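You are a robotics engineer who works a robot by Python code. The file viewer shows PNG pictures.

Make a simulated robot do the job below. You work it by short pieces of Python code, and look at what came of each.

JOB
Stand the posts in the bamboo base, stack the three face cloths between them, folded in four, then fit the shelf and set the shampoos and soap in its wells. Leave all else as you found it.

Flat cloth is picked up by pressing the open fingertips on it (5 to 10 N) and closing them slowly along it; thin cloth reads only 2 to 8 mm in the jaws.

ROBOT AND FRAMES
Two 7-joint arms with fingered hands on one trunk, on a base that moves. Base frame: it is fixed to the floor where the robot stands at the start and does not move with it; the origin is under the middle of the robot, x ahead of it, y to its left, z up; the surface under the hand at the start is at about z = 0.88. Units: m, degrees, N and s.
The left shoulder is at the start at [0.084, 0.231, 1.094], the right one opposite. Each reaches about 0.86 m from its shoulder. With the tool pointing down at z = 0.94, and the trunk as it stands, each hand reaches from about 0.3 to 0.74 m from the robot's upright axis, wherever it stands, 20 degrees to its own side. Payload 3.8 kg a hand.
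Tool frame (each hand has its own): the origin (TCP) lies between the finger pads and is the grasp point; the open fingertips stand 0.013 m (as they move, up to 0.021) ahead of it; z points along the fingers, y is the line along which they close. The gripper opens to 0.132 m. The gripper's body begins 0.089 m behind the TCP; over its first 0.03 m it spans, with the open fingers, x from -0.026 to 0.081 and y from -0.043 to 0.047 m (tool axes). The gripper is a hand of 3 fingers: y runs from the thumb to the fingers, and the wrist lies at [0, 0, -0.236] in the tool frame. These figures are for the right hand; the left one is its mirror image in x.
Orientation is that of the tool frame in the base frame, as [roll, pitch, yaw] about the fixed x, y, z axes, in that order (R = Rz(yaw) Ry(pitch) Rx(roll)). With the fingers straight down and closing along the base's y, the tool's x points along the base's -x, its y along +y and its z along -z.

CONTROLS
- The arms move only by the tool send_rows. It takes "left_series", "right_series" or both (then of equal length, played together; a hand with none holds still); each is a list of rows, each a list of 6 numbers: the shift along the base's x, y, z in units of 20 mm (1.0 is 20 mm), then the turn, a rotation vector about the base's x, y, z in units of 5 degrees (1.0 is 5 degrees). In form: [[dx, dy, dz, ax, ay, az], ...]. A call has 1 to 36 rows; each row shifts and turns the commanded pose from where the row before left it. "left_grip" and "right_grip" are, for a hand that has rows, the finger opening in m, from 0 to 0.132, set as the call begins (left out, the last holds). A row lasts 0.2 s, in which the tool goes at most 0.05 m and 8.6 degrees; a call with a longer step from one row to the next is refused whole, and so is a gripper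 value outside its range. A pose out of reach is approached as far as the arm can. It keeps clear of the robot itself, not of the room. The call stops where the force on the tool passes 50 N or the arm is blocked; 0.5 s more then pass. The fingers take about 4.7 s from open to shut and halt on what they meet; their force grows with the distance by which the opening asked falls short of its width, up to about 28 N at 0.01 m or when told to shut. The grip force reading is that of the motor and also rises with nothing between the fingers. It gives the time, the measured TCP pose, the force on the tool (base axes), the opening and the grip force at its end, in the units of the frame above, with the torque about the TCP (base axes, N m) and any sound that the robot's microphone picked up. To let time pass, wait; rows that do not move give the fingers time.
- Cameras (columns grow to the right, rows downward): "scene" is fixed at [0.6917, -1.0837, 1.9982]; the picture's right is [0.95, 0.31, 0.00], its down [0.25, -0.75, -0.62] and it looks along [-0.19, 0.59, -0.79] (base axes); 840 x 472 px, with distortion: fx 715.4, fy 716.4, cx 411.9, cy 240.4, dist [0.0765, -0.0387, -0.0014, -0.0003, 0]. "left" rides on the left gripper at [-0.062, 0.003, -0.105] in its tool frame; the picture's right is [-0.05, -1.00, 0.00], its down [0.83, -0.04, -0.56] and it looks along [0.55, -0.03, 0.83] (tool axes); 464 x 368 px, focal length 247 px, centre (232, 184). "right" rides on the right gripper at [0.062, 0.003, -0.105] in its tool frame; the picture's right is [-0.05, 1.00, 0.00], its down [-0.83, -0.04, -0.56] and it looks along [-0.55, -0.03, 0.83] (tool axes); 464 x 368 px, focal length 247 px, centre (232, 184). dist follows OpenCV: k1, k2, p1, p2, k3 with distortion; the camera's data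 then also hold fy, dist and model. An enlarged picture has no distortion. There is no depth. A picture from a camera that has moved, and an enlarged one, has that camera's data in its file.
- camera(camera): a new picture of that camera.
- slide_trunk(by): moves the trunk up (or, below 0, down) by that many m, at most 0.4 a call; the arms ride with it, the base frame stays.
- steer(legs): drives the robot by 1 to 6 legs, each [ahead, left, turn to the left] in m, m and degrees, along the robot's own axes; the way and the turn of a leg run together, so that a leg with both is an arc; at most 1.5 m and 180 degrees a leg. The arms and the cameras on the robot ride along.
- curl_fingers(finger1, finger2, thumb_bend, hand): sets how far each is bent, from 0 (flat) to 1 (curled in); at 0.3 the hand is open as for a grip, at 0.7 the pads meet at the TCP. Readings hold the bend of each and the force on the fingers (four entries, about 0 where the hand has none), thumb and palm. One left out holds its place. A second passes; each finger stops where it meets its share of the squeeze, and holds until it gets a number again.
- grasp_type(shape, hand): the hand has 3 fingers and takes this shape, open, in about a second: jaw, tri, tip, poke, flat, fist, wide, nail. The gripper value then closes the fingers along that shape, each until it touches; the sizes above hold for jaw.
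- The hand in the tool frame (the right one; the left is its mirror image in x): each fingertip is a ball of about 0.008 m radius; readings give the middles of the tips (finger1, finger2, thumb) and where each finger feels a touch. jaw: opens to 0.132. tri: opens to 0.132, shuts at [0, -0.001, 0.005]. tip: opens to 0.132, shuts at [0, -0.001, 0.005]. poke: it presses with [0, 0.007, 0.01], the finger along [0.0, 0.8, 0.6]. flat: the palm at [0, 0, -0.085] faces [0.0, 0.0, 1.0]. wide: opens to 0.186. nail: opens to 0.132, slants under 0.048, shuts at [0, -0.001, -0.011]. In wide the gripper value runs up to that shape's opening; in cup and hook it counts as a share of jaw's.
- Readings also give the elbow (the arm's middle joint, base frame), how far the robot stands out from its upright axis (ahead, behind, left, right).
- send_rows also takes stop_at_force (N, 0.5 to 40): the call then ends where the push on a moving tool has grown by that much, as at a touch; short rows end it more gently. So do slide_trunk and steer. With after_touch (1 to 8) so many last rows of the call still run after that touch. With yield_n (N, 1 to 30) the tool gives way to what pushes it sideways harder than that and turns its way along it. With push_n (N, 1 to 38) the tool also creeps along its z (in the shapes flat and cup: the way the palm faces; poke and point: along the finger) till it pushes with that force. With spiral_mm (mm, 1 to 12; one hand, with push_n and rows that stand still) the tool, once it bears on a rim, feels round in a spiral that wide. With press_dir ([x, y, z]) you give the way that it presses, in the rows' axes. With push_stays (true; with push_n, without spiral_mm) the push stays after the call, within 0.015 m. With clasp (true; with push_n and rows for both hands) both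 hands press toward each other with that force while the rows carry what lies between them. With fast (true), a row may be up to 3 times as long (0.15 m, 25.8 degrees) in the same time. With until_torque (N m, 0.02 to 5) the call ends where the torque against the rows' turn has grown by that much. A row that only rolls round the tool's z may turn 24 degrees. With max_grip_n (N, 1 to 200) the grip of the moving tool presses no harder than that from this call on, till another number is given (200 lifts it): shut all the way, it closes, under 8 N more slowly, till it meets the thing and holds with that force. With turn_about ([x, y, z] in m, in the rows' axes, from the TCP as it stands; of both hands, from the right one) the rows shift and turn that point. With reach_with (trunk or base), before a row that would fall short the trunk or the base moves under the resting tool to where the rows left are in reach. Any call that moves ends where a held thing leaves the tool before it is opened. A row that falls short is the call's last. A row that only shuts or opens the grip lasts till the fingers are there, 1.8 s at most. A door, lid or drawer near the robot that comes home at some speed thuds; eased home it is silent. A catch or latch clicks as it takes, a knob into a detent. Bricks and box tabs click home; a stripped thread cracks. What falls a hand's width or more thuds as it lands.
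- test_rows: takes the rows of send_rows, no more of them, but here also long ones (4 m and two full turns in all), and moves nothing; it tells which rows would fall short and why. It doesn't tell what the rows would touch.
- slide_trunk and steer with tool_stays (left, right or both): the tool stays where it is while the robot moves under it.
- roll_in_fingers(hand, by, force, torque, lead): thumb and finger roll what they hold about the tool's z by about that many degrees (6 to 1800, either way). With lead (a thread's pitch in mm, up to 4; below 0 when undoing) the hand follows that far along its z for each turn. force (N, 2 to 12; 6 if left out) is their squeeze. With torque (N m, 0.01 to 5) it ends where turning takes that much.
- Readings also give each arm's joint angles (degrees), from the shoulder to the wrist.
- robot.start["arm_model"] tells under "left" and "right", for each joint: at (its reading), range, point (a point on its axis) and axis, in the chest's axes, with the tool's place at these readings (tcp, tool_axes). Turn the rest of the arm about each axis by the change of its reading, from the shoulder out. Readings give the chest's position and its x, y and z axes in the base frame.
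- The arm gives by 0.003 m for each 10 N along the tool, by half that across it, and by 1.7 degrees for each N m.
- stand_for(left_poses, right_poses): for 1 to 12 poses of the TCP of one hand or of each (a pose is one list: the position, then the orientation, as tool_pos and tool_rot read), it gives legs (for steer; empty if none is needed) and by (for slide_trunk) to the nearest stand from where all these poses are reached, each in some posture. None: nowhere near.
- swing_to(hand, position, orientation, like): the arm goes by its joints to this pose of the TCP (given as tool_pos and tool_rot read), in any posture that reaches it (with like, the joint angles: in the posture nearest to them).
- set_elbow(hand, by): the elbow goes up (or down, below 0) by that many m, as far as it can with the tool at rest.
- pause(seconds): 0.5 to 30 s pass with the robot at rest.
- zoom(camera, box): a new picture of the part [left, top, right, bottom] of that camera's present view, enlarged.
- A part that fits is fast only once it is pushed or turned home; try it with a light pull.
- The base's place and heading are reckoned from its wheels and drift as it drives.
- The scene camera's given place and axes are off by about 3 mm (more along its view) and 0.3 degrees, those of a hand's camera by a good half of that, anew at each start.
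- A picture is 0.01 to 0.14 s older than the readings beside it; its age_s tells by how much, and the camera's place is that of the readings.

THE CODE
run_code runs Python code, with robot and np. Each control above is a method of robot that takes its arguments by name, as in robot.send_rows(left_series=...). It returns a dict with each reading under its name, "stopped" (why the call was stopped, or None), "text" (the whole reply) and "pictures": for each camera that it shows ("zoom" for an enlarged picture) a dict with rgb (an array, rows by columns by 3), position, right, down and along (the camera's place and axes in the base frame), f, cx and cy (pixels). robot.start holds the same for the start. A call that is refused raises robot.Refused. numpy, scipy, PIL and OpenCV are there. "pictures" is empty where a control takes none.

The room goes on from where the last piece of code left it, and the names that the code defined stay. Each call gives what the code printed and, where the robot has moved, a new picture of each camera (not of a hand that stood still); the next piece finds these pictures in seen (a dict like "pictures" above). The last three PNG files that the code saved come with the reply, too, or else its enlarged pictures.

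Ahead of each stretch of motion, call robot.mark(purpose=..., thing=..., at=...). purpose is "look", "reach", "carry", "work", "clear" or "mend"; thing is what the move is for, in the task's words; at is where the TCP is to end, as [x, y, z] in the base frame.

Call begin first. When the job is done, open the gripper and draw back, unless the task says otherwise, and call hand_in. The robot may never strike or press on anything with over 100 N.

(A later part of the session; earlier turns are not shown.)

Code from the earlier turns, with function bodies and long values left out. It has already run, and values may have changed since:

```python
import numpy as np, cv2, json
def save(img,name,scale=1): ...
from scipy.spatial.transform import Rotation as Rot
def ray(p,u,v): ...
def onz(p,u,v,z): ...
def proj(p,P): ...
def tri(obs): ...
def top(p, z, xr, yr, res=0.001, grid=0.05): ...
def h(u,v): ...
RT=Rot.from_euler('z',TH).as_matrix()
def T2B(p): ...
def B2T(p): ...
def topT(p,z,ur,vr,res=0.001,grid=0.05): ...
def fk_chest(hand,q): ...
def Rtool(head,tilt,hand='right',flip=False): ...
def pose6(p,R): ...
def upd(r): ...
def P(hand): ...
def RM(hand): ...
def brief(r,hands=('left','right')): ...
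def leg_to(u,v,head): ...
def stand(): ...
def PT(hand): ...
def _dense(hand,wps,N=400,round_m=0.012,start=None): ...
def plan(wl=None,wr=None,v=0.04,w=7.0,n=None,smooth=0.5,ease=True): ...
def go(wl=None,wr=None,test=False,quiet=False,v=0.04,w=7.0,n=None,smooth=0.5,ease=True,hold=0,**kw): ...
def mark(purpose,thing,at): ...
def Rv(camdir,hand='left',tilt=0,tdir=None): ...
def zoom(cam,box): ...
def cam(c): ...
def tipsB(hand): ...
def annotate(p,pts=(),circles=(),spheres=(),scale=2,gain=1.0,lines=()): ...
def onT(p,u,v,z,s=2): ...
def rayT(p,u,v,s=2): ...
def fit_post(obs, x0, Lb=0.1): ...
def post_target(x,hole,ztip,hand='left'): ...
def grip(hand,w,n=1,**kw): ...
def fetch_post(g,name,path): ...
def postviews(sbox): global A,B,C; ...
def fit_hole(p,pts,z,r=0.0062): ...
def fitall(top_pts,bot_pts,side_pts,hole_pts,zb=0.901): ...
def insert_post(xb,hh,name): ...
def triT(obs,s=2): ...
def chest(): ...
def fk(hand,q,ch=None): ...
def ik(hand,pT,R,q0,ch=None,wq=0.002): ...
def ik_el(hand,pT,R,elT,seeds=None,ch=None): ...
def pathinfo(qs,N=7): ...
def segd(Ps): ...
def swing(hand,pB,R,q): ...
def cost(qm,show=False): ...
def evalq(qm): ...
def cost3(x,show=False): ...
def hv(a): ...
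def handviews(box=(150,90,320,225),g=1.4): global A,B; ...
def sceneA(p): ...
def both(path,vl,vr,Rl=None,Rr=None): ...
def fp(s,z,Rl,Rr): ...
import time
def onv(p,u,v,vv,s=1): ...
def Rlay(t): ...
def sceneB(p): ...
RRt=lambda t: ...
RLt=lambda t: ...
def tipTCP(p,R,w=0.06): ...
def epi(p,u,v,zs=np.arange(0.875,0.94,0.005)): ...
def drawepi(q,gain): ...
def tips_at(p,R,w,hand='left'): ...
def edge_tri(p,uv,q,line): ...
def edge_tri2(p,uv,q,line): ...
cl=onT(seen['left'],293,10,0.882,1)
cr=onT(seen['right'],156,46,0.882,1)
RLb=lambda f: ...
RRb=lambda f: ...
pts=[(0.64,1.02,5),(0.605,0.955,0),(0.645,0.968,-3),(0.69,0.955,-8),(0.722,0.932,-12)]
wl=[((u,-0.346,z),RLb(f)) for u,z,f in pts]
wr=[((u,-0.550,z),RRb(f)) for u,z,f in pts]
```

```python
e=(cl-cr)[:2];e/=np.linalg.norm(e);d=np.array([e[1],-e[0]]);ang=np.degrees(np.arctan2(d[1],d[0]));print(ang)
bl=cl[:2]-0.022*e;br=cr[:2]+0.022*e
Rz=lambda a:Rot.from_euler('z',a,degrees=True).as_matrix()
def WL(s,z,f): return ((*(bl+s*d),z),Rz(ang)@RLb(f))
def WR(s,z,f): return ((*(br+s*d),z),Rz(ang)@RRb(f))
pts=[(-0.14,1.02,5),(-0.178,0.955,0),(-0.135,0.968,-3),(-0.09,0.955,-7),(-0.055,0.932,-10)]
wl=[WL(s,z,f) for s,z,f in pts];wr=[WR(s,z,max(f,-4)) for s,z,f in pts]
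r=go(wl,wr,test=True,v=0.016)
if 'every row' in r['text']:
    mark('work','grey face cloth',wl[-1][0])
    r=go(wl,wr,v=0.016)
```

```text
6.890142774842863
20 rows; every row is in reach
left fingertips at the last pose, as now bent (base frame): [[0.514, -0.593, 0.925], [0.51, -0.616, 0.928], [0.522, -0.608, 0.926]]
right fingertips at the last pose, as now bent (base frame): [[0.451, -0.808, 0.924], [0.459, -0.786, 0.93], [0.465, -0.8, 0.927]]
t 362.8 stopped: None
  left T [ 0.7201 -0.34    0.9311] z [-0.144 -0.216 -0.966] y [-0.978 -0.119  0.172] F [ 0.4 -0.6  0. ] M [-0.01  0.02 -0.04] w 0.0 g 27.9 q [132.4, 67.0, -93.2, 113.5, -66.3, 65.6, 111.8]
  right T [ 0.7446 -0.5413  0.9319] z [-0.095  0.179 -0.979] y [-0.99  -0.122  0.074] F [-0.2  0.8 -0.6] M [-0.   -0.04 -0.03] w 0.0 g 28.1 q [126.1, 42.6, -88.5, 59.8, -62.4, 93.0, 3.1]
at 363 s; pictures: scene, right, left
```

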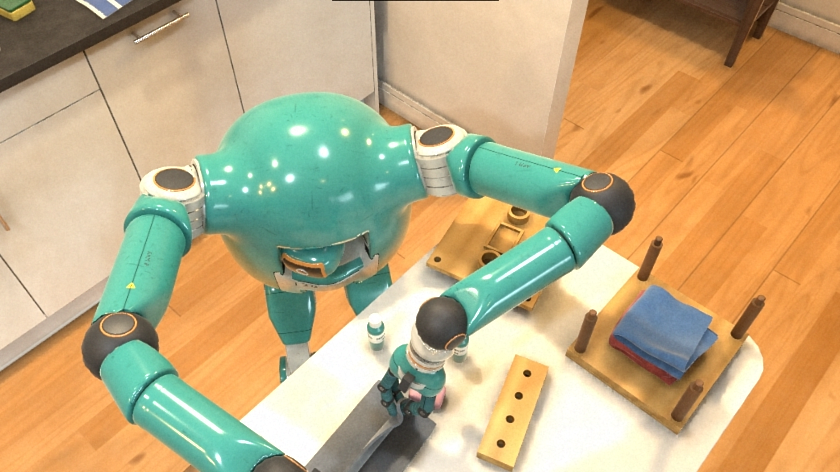

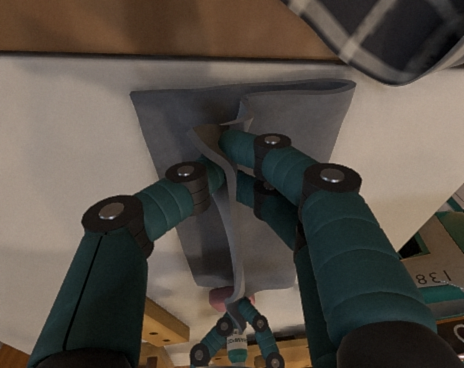

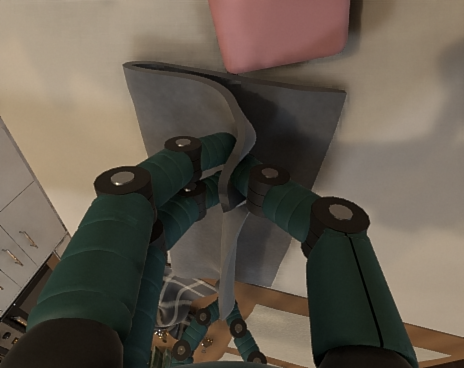

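```python
Lc=seen['left'];Rc=seen['right']
cl=onT(Lc,346,92,0.882,1);cr=onT(Rc,130,92,0.882,1);fl=onT(Lc,123,66,0.887,1);fr=onT(Rc,356,84,0.887,1)
print(cl,cr,fl,fr,np.linalg.norm((cl-fl)[:2]),np.linalg.norm((cr-fr)[:2]))
handviews((110,45,370,250),2.0)
```

```text
[ 0.7692 -0.3101  0.882 ] [ 0.8    -0.5567  0.882 ] [ 0.6448 -0.3244  0.887 ] [ 0.67   -0.5681  0.887 ] 0.1252515573906419 0.13046487819790706
at 363 s; pictures: a.png, b.png
```

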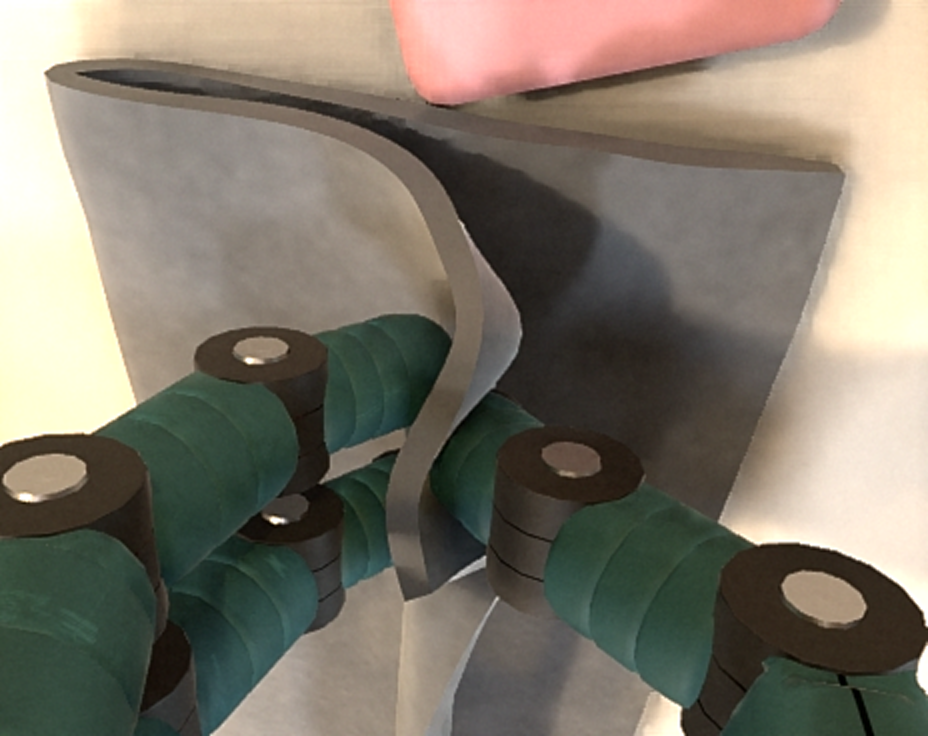

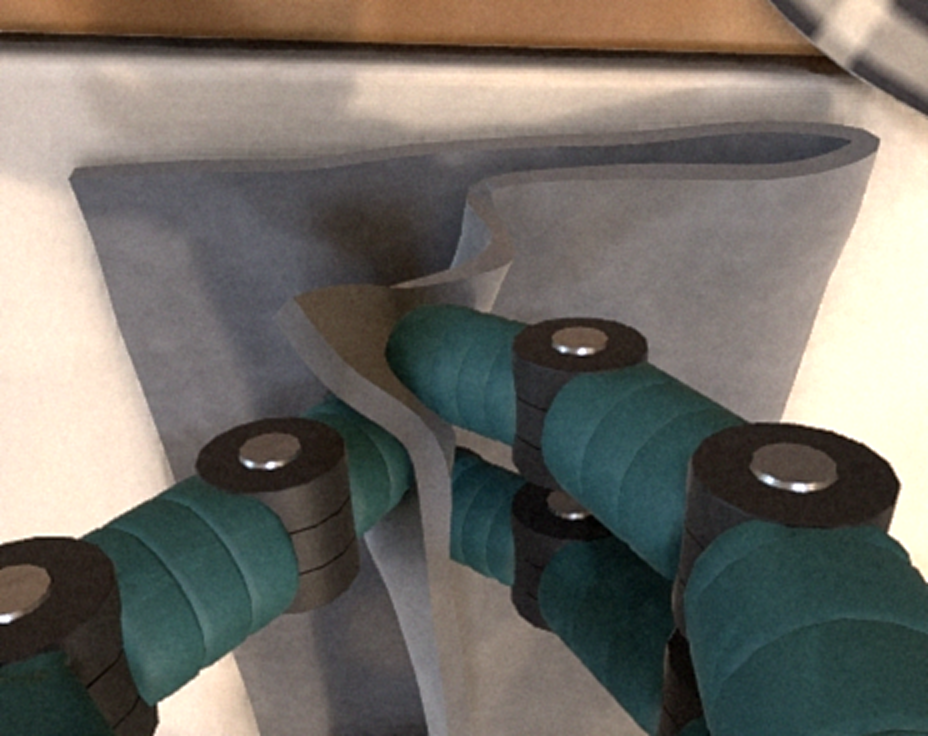

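```python
e=(cl-cr)[:2];e/=np.linalg.norm(e);d=np.array([e[1],-e[0]]);ang=np.degrees(np.arctan2(d[1],d[0]))
bl=cl[:2]-0.022*e;br=cr[:2]+0.021*e
wl=[WL(-0.041,0.918,-12),WL(-0.03,0.907,-13)];wr=[WR(-0.041,0.918,-4),WR(-0.03,0.907,-4)]
go(wl,wr,test=True,v=0.01)
r=go(wl,wr,v=0.01)
handviews((90,45,400,290),2.0)
```

```text
6 rows; every row is in reach
left fingertips at the last pose, as now bent (base frame): [[0.536, -0.598, 0.901], [0.531, -0.622, 0.904], [0.543, -0.613, 0.902]]
right fingertips at the last pose, as now bent (base frame): [[0.473, -0.816, 0.899], [0.481, -0.794, 0.905], [0.487, -0.808, 0.903]]
t 364.3 stopped: None
  left T [ 0.742  -0.3359  0.9071] z [-0.2   -0.212 -0.956] y [-0.967 -0.116  0.228] F [ 0.6 -1.1  0.1] M [-0.03  0.04 -0.04] w 0.0 g 28.2 q [128.8, 67.8, -95.0, 109.3, -63.8, 64.1, 104.4]
  right T [ 0.7673 -0.5394  0.907 ] z [-0.095  0.179 -0.979] y [-0.99  -0.122  0.074] F [-0.5  1.1 -0.5] M [ 0.01 -0.05 -0.02] w 0.0 g 28.0 q [124.2, 36.9, -89.0, 51.4, -63.5, 92.4, -0.4]
at 364 s; pictures: scene, right, left, a.png, b.png
```

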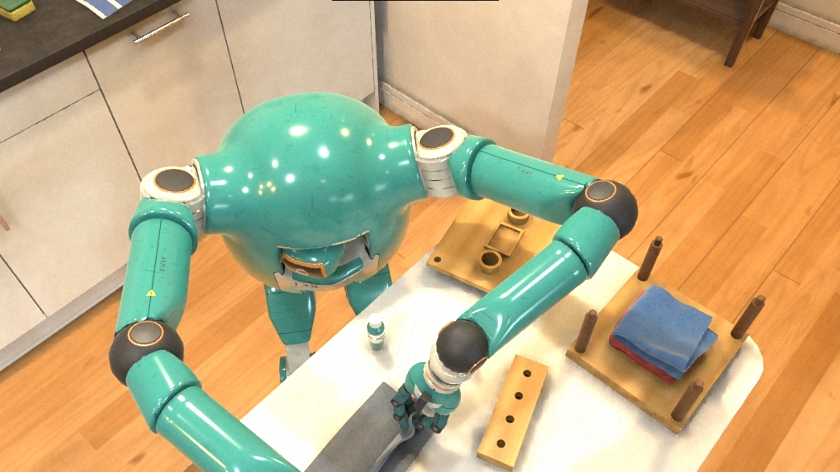

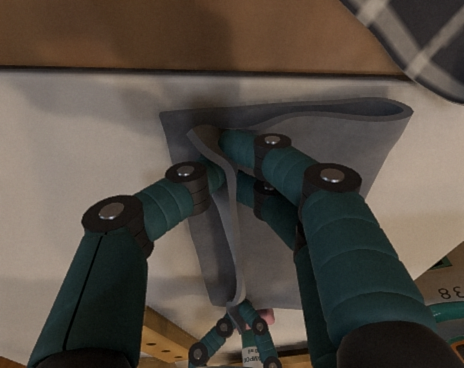

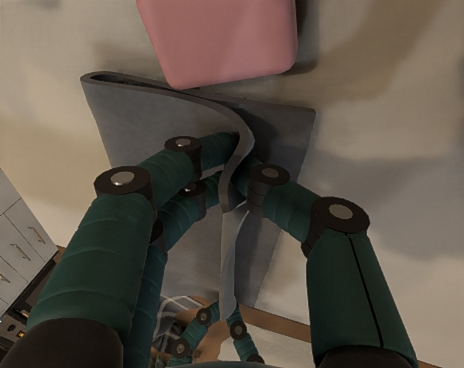

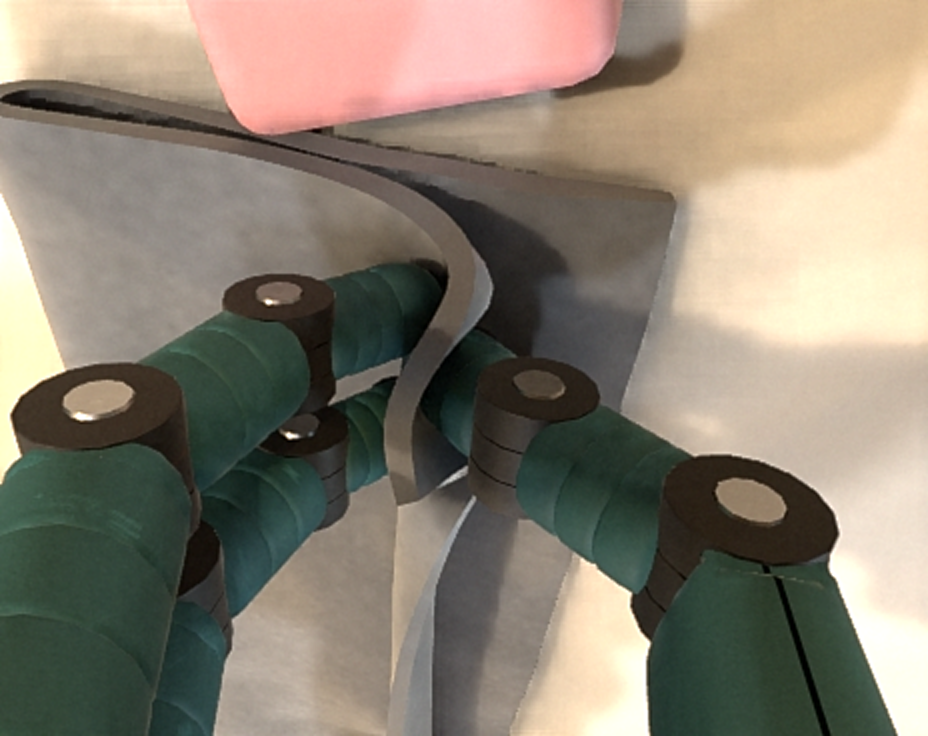

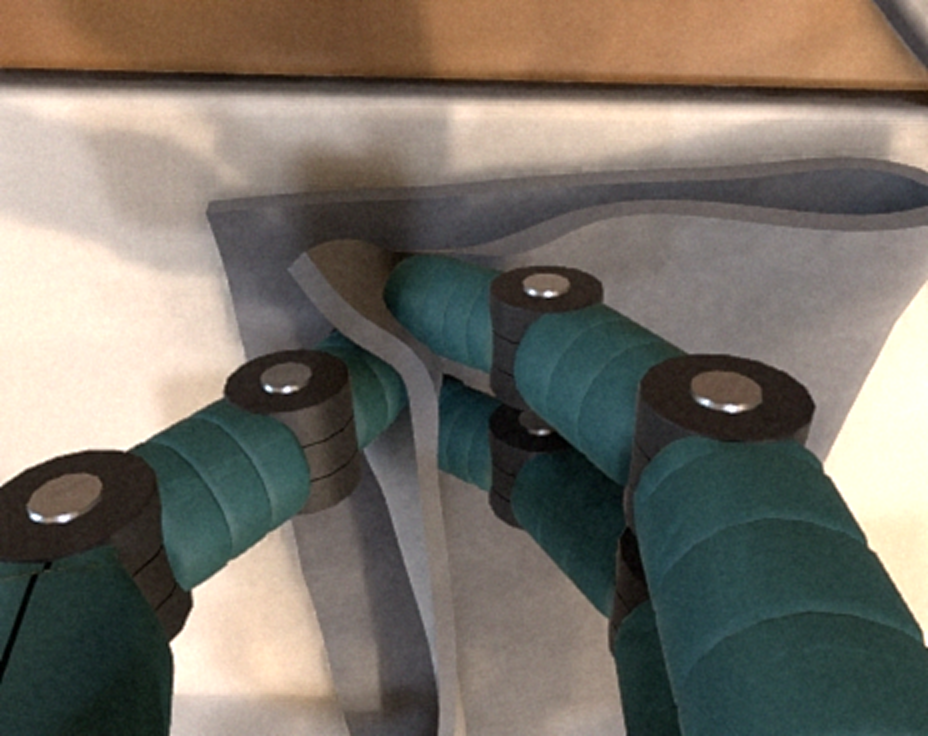

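```python
mark('clear','grey face cloth',(0.76,-0.35,0.97))
wl=[WL(-0.004,0.908,-10)];wr=[WR(-0.004,0.908,-1)]
r=go(wl,wr,n=8,ease=False,left_grip=0.066,right_grip=0.055)
wl=[((0.768,-0.338,0.945),Rv(92,'left',10,-100)),((0.755,-0.37,0.985),Rv(72,'left',5,-100))]
wr=[((0.792,-0.542,0.945),Rv(-85,'right',11,70)),((0.765,-0.60,1.0),Rv(-88,'right',10,45))]
r=go(wl,wr,v=0.022)
```

```text
t 366.3 stopped: None
  left T [ 0.7667 -0.3324  0.9078] z [-0.147 -0.212 -0.966] y [-0.977 -0.124  0.176] F [0.3 0.  0. ] M [ 0.01  0.04 -0.02] w 0.0664 g 0.1 q [129.0, 68.7, -95.5, 107.7, -66.2, 65.2, 103.1]
  right T [ 0.7933 -0.537   0.9076] z [-0.039  0.189 -0.981] y [-0.992 -0.123  0.015] F [-0.2  0.1 -0.3] M [-0.01 -0.03 -0.01] w 0.0554 g 0.1 q [124.0, 33.1, -88.1, 44.2, -64.0, 91.1, -3.9]
t 368.4 stopped: None
  left T [ 0.756  -0.3694  0.986 ] z [-0.014 -0.089 -0.996] y [-0.951  0.309 -0.014] F [ 0.2  0.1 -0.1] M [-0.01  0.02  0.  ] w 0.0664 g 0.1 q [137.4, 57.4, -90.4, 97.7, -65.7, 81.8, 83.4]
  right T [ 0.7645 -0.5998  1.0004] z [ 0.118  0.124 -0.985] y [-0.992 -0.028 -0.123] F [ 0.   0.4 -0.5] M [-0.05 -0.    0.  ] w 0.0554 g 0.1 q [131.0, 48.8, -87.8, 58.0, -64.7, 89.1, 1.5]
at 368 s; pictures: scene, right, left
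```

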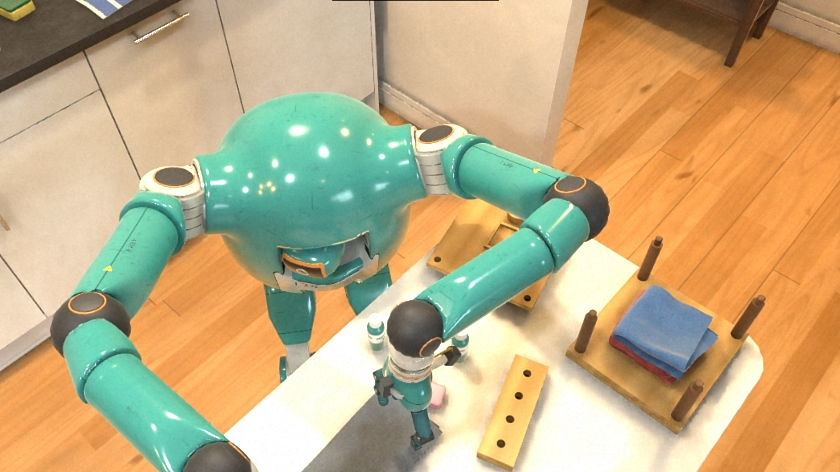

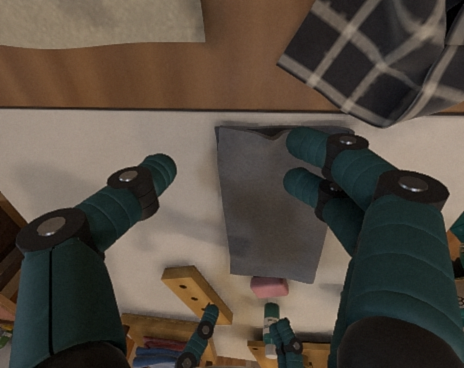

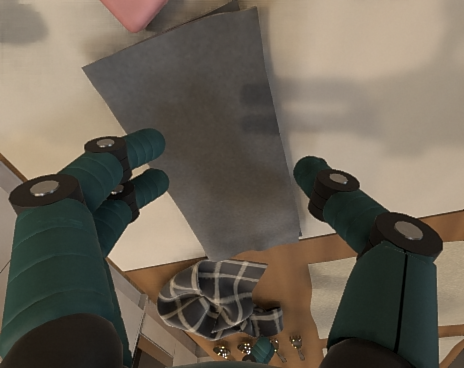

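```python
Lc=seen['left'];Rc=seen['right']
c1=onT(Lc,82,68,0.888,1);c2=onT(Lc,257,7,0.886,1);c3=onT(Rc,217,127,0.886,1);c4=onT(Rc,353,128,0.888,1);print(c1,c2,c3,c4)
cen=(c1+c2+c3+c4)/4;ax=(c1+c2-c3-c4)[:2];hd=np.degrees(np.arctan2(ax[1],ax[0]));print(cen,hd)
RW=Rv(hd-90,'left',0.8,hd)
wl=[((cen[0]+0.004,cen[1]+0.01,0.962),Rv(hd-75)),((cen[0],cen[1],0.933),RW),((cen[0],cen[1],0.906),RW)]
wr=[((0.715,-0.68,1.03),RRt(4)),((0.70,-0.69,1.035),RRt(2)),((0.695,-0.693,1.035),RRt(2))]
r=go(wl,wr,test=True,v=0.025,w=7)
if 'every row' in r['text']:
    mark('reach','grey face cloth',wl[-1][0])
    r=go(wl,wr,v=0.025,w=7)
```

```text
[ 0.656 -0.32   0.888] [ 0.7882 -0.3176  0.886 ] [ 0.7935 -0.5611  0.886 ] [ 0.6709 -0.5661  0.888 ]
[ 0.7272 -0.4412  0.887 ] 92.37283908772173
14 rows; every row is in reach
left fingertips at the last pose, as now bent (base frame): [[0.508, -0.667, 0.9], [0.486, -0.658, 0.901], [0.466, -0.74, 0.901]]
right fingertips at the last pose, as now bent (base frame): [[0.313, -0.913, 1.029], [0.323, -0.891, 1.029], [0.385, -0.932, 1.033]]
t 371.5 stopped: None
  left T [ 0.7261 -0.4417  0.9048] z [ 0.001  0.016 -1.   ] y [-0.04   0.999  0.016] F [ 0.2  0.2 -0.2] M [-0.02  0.01  0.01] w 0.0664 g 0.1 q [128.7, 38.4, -88.1, 83.6, -73.4, 84.1, 17.6]
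  right T [ 0.6961 -0.6924  1.0353] z [ 0.04   0.    -0.999] y [-0.999 -0.002 -0.04 ] F [ 0.2  0.3 -0.5] M [-0.04  0.04  0.01] w 0.0554 g 0.1 q [134.0, 57.5, -90.3, 57.8, -69.8, 97.8, -4.9]
at 372 s; pictures: scene, right, left
```

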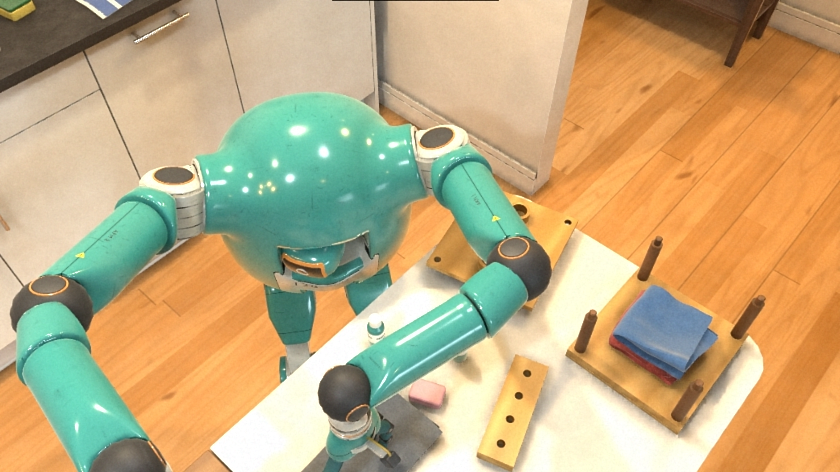

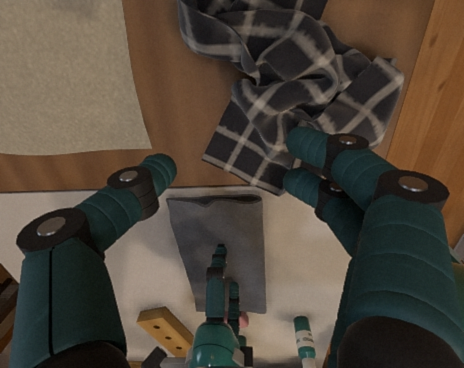

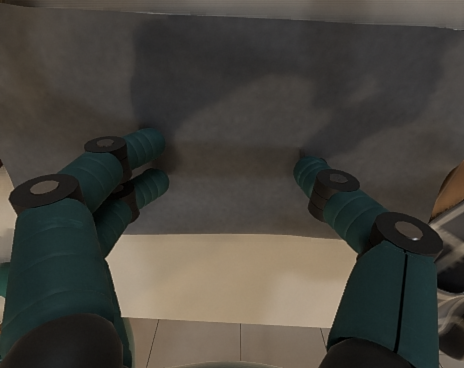

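```python
mark('work','grey face cloth',(cen[0],cen[1],0.899))
r=upd(robot.send_rows(left_series=[[0]*6]*3,push_n=6));brief(r,['left'])
r=upd(robot.send_rows(left_series=[[0]*6]*12,left_grip=0.0,push_n=6,max_grip_n=12));brief(r,['left'])
A=zoom('left',(190,0,340,120));save(annotate(A,gain=2.2),'a.png')
Z=zoom('scene',(590,265,770,415));save(annotate(Z,gain=1.2,scale=1.6),'z.png')
```

```text
t 372.6 stopped: None
  left T [ 0.727  -0.4411  0.8983] z [ 0.001  0.016 -1.   ] y [-0.042  0.999  0.016] F [0.2 0.3 2.5] M [ 0.   -0.01 -0.01] w 0.0664 g 0.1 q [128.1, 38.4, -88.4, 83.9, -73.9, 83.5, 17.8]
t 378.2 stopped: None
  left T [ 0.7262 -0.442   0.8976] z [ 0.001  0.014 -1.   ] y [-0.042  0.999  0.014] F [0.4 0.2 5.9] M [0.   0.02 0.  ] w 0.0101 g 11.7 q [128.0, 38.3, -88.4, 83.9, -74.1, 83.3, 17.9]
at 378 s; pictures: scene, left, a.png, z.png
```

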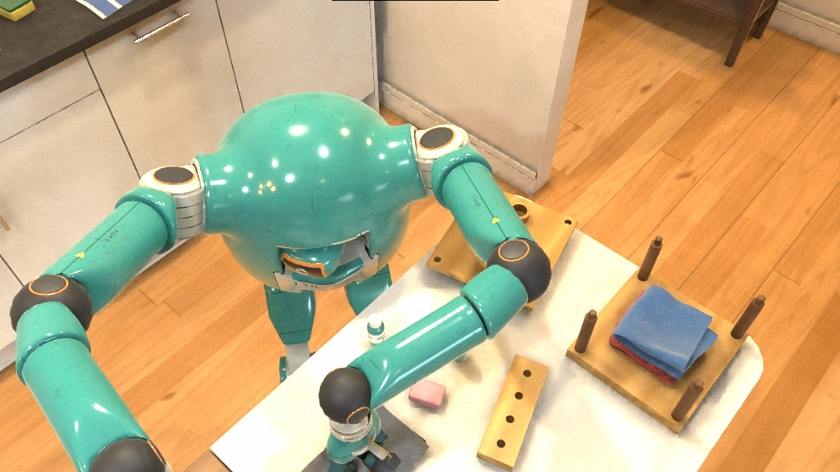

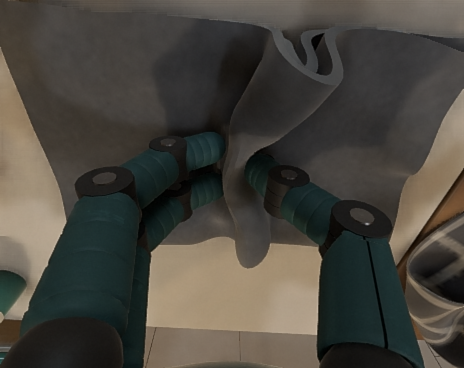

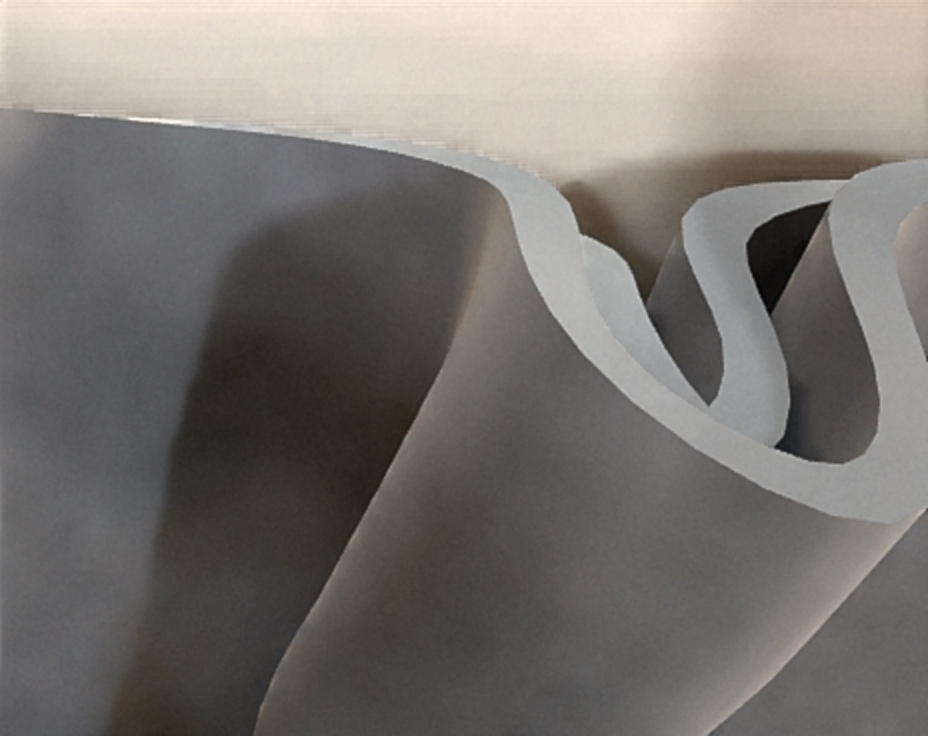

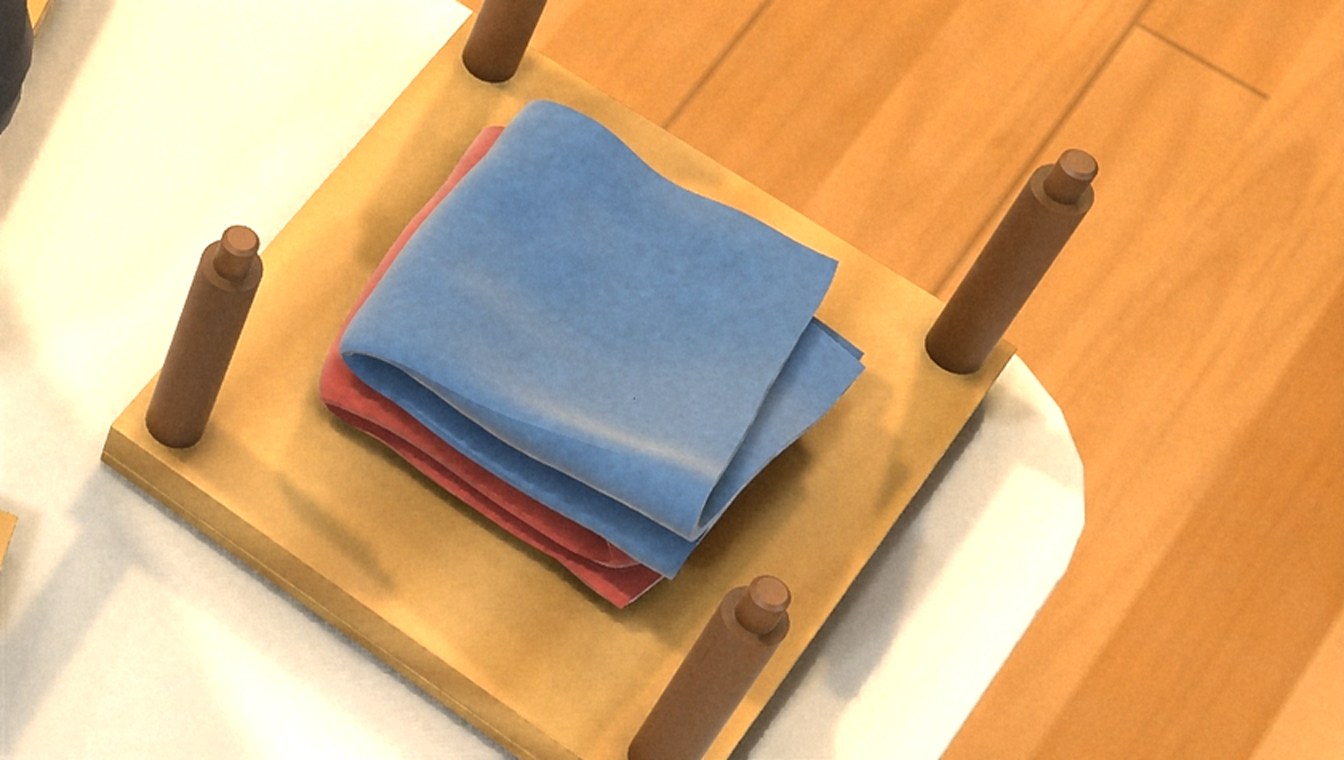

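```python
wl=[((0.728,-0.441,0.97),RW),((0.76,-0.43,1.055),Rv(20)),((0.86,-0.33,1.095),Rv(70)),((0.955,-0.18,1.105),Rlay(3)),((0.957,0.04,1.105),Rlay(14)),((1.02,0.066,1.095),Rlay(36)),((1.035,0.066,1.062),Rlay(50))]
r=go(wl,test=True,v=0.035)
if 'every row' in r['text']:
    mark('carry','grey face cloth',(0.912,0.066,0.975))
    r=go(wl,v=0.035)
    Z=zoom('scene',(590,280,810,430));save(annotate(Z,gain=1.2,scale=1.6),'z.png')
```

```text
31 rows; every row is in reach
left fingertips at the last pose, as now bent (base frame): [[0.973, -0.351, 1.047], [0.964, -0.373, 1.048], [0.984, -0.369, 1.068]]
t 384.9 stopped: None
  left T [1.0353 0.0665 1.0587] z [ 0.764  0.02  -0.645] y [-0.645 -0.012 -0.764] F [-0.3  1.1  0.6] M [-0.11  0.13 -0.15] w 0.009 g 12.0 q [141.9, 125.9, -100.1, 116.2, -116.5, 73.2, 56.6]
at 385 s; pictures: scene, left, z.png
```

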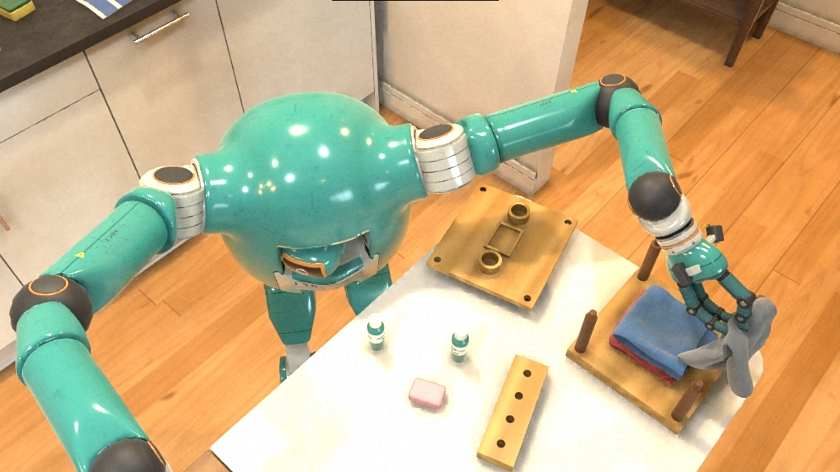

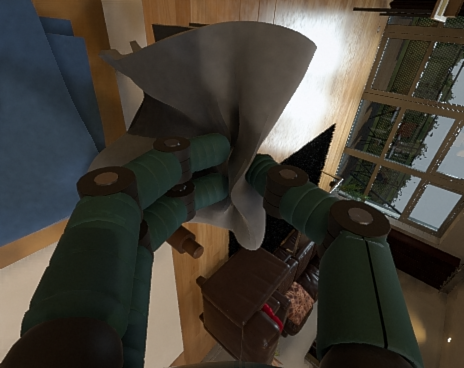

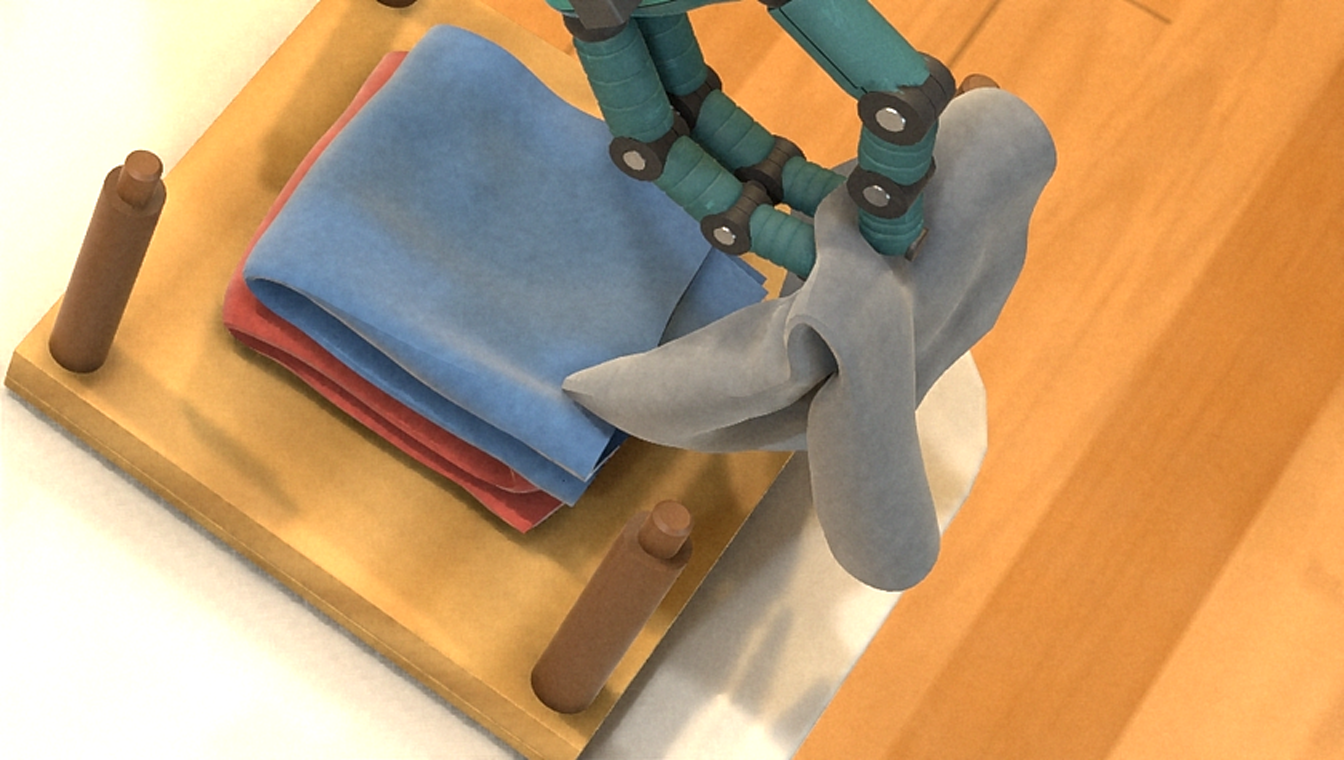

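```python
time.sleep(1.0)
A=zoom('left',(60,10,340,260));Z=zoom('scene',(640,280,810,410));Zs=sceneB(Z);k=2/1.6
save(annotate(A,gain=2.4),'a.png');save(annotate(Z,gain=1.2,scale=1.6),'z.png')
```

```text
at 385 s; pictures: a.png, z.png
```

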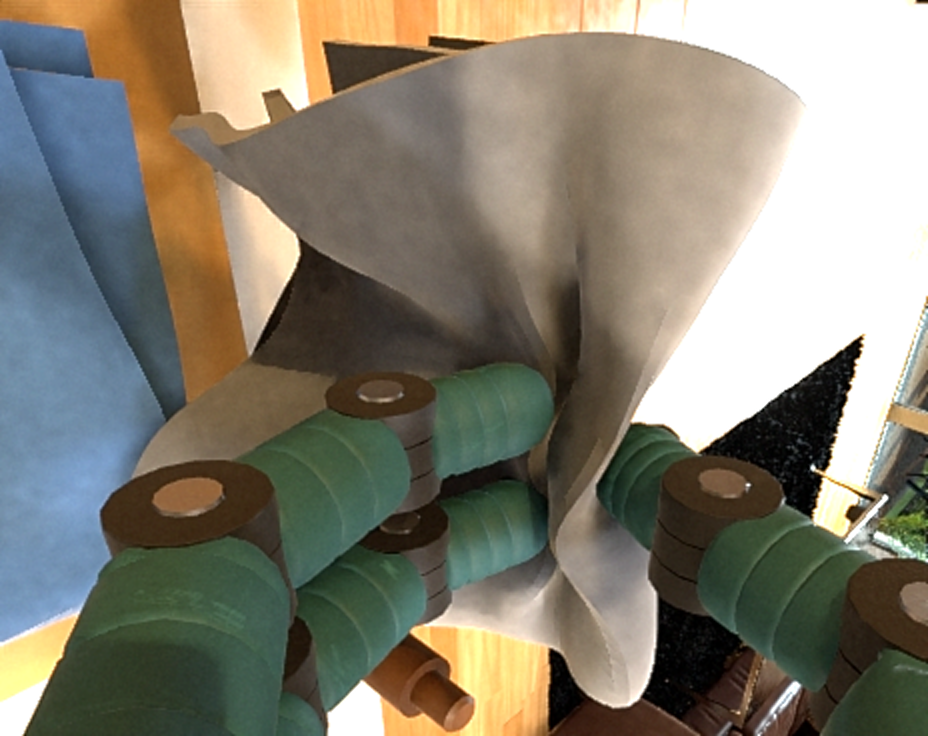

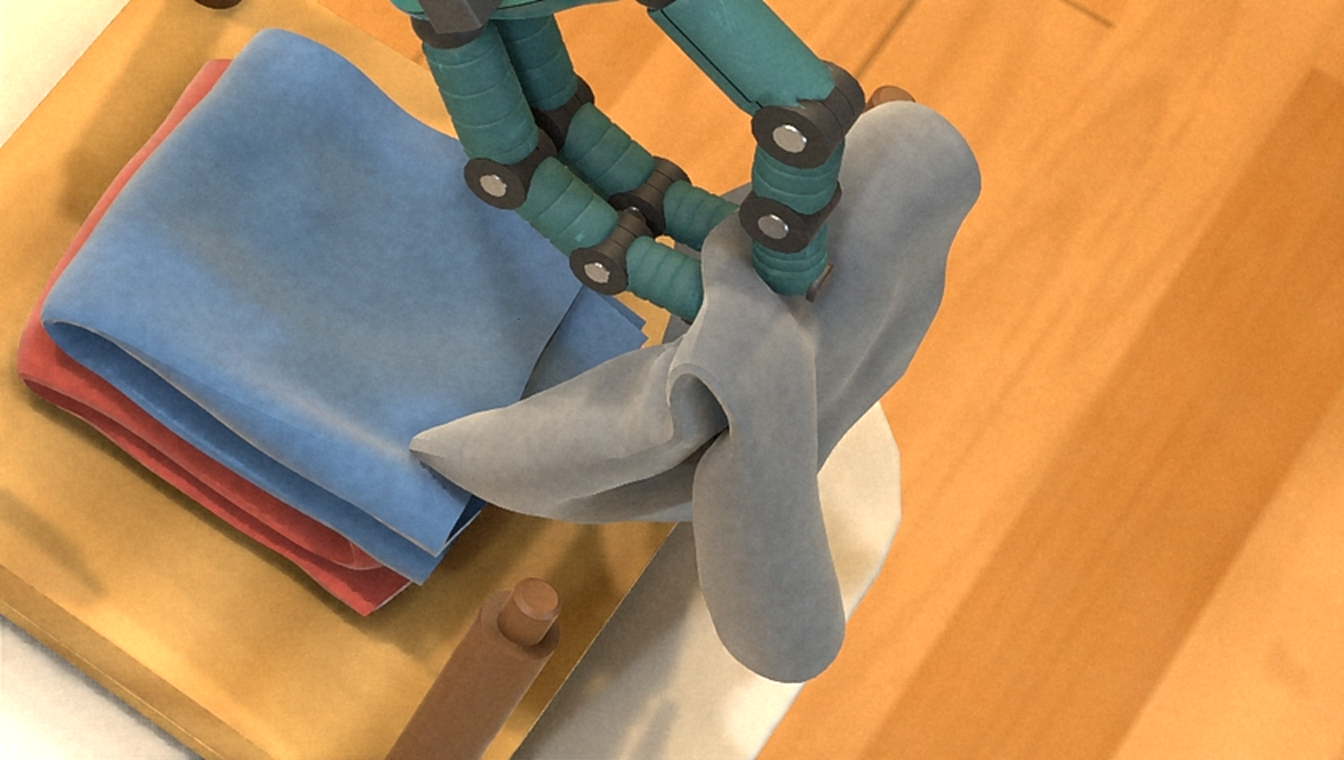

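```python
zs=np.arange(0.94,1.011,0.01)
for z in zs: print(round(z,3),onT(Zs,412,447,z,1.6))
save(annotate(A,gain=2.4,pts=[T2B(onT(Zs,412,447,z,1.6)) for z in zs]),'a.png')
print('blue low corner',triT([(A,125,82),(Zs,647*k,335*k)]))
print('blue edge cross',triT([(A,165,420),(Zs,520*k,395*k)]))
print('kink',triT([(A,252,360),(Zs,690*k,520*k)]))
for z in (0.93,0.94,0.95): print('blue top corner',onT(Zs,437,556,z,1.6),onT(Zs,45,322,z,1.6))
```

```text
0.94 [0.9949 0.0394 0.94  ]
0.95 [0.9956 0.0325 0.95  ]
0.96 [0.9962 0.0256 0.96  ]
0.97 [0.9969 0.0187 0.97  ]
0.98 [0.9976 0.0118 0.98  ]
0.99 [0.9983 0.0049 0.99  ]
1.0 [ 0.999  -0.0019  1.    ]
1.01 [ 0.9997 -0.0088  1.01  ]
blue low corner (array([1.0267, 0.1133, 0.9458]), [0.0, 0.0])
blue edge cross (array([1.0099, 0.0524, 0.971 ]), [1.0, 1.0])
kink (array([1.0533, 0.0556, 0.9516]), [12.5, 12.5])
blue top corner [1.017  0.0202 0.93  ] [0.894  0.0107 0.93  ]
blue top corner [1.0174 0.0135 0.94  ] [0.8956 0.0041 0.94  ]
blue top corner [1.0179 0.0069 0.95  ] [ 0.8973 -0.0025  0.95  ]
at 385 s; pictures: a.png
```

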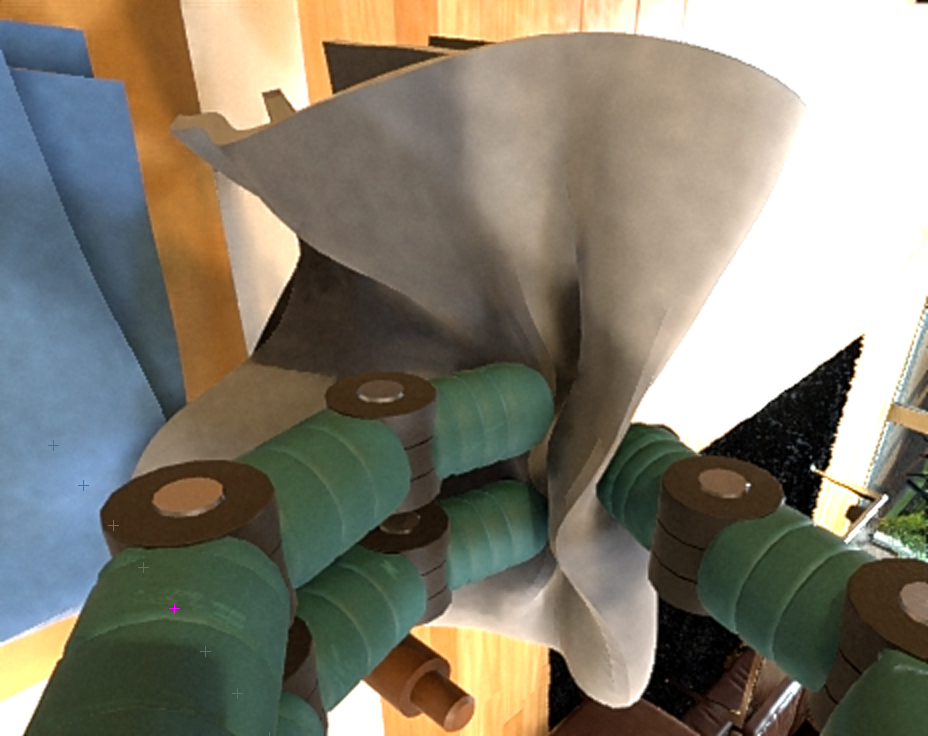

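```python
wl=[((1.05,0.066,1.055),Rlay(58)),((1.048,0.066,1.04),Rlay(63))]
r=go(wl,test=True,v=0.012,w=4)
if 'every row' in r['text']:
    r=go(wl,v=0.012,w=4)
    Z=zoom('scene',(620,280,810,425));save(annotate(Z,gain=1.2,scale=1.6),'z.png')
```

```text
6 rows; every row is in reach
left fingertips at the last pose, as now bent (base frame): [[0.986, -0.358, 1.03], [0.978, -0.38, 1.031], [0.992, -0.373, 1.051]]
t 386.9 stopped: None
  left T [1.047  0.0659 1.0402] z [ 0.892  0.012 -0.452] y [-0.452 -0.008 -0.892] F [-0.2  1.2  1. ] M [-0.1   0.22 -0.19] w 0.009 g 11.6 q [137.8, 129.9, -107.3, 123.7, -138.1, 60.8, 71.0]
at 387 s; pictures: scene, left, z.png
```

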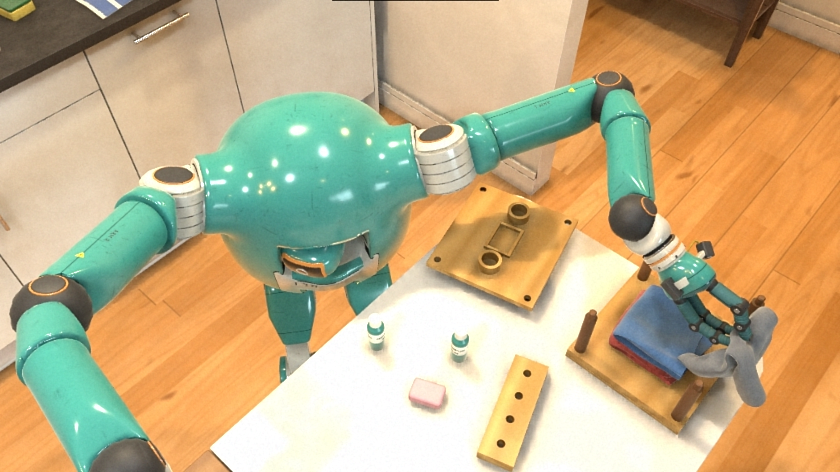

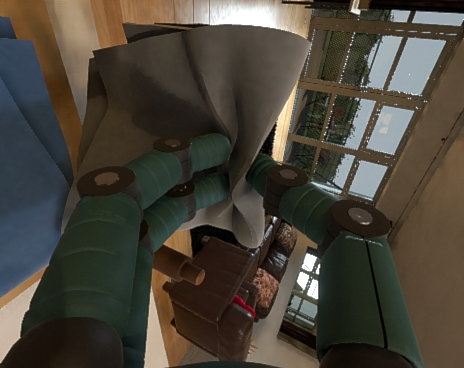

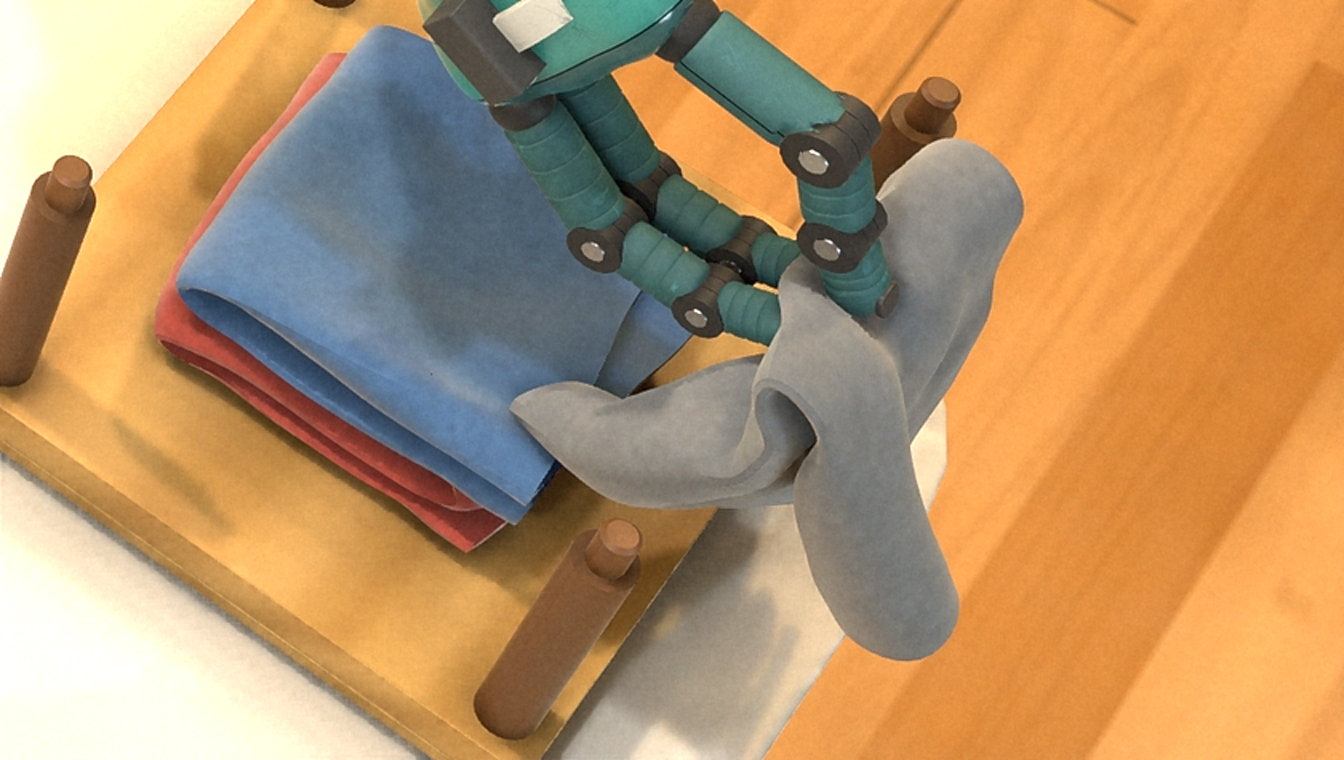

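```python
mark('mend','grey face cloth',(1.04,0.066,1.09))
wl=[((1.04,0.066,1.09),Rlay(55))]
r=go(wl,v=0.015,w=4)
time.sleep(1.0)
Z=zoom('scene',(620,280,810,425));save(annotate(Z,gain=1.2,scale=1.6),'z.png')
A=zoom('left',(40,10,340,260));save(annotate(A,gain=2.4),'a.png')
```

```text
t 388.6 stopped: None
  left T [1.0414 0.0655 1.0894] z [ 0.819  0.013 -0.574] y [-0.574 -0.005 -0.819] F [-0.2  1.1  0.6] M [-0.11  0.12 -0.17] w 0.009 g 11.8 q [139.8, 126.2, -95.6, 116.7, -118.9, 71.8, 56.8]
at 390 s; pictures: scene, left, z.png, a.png
```

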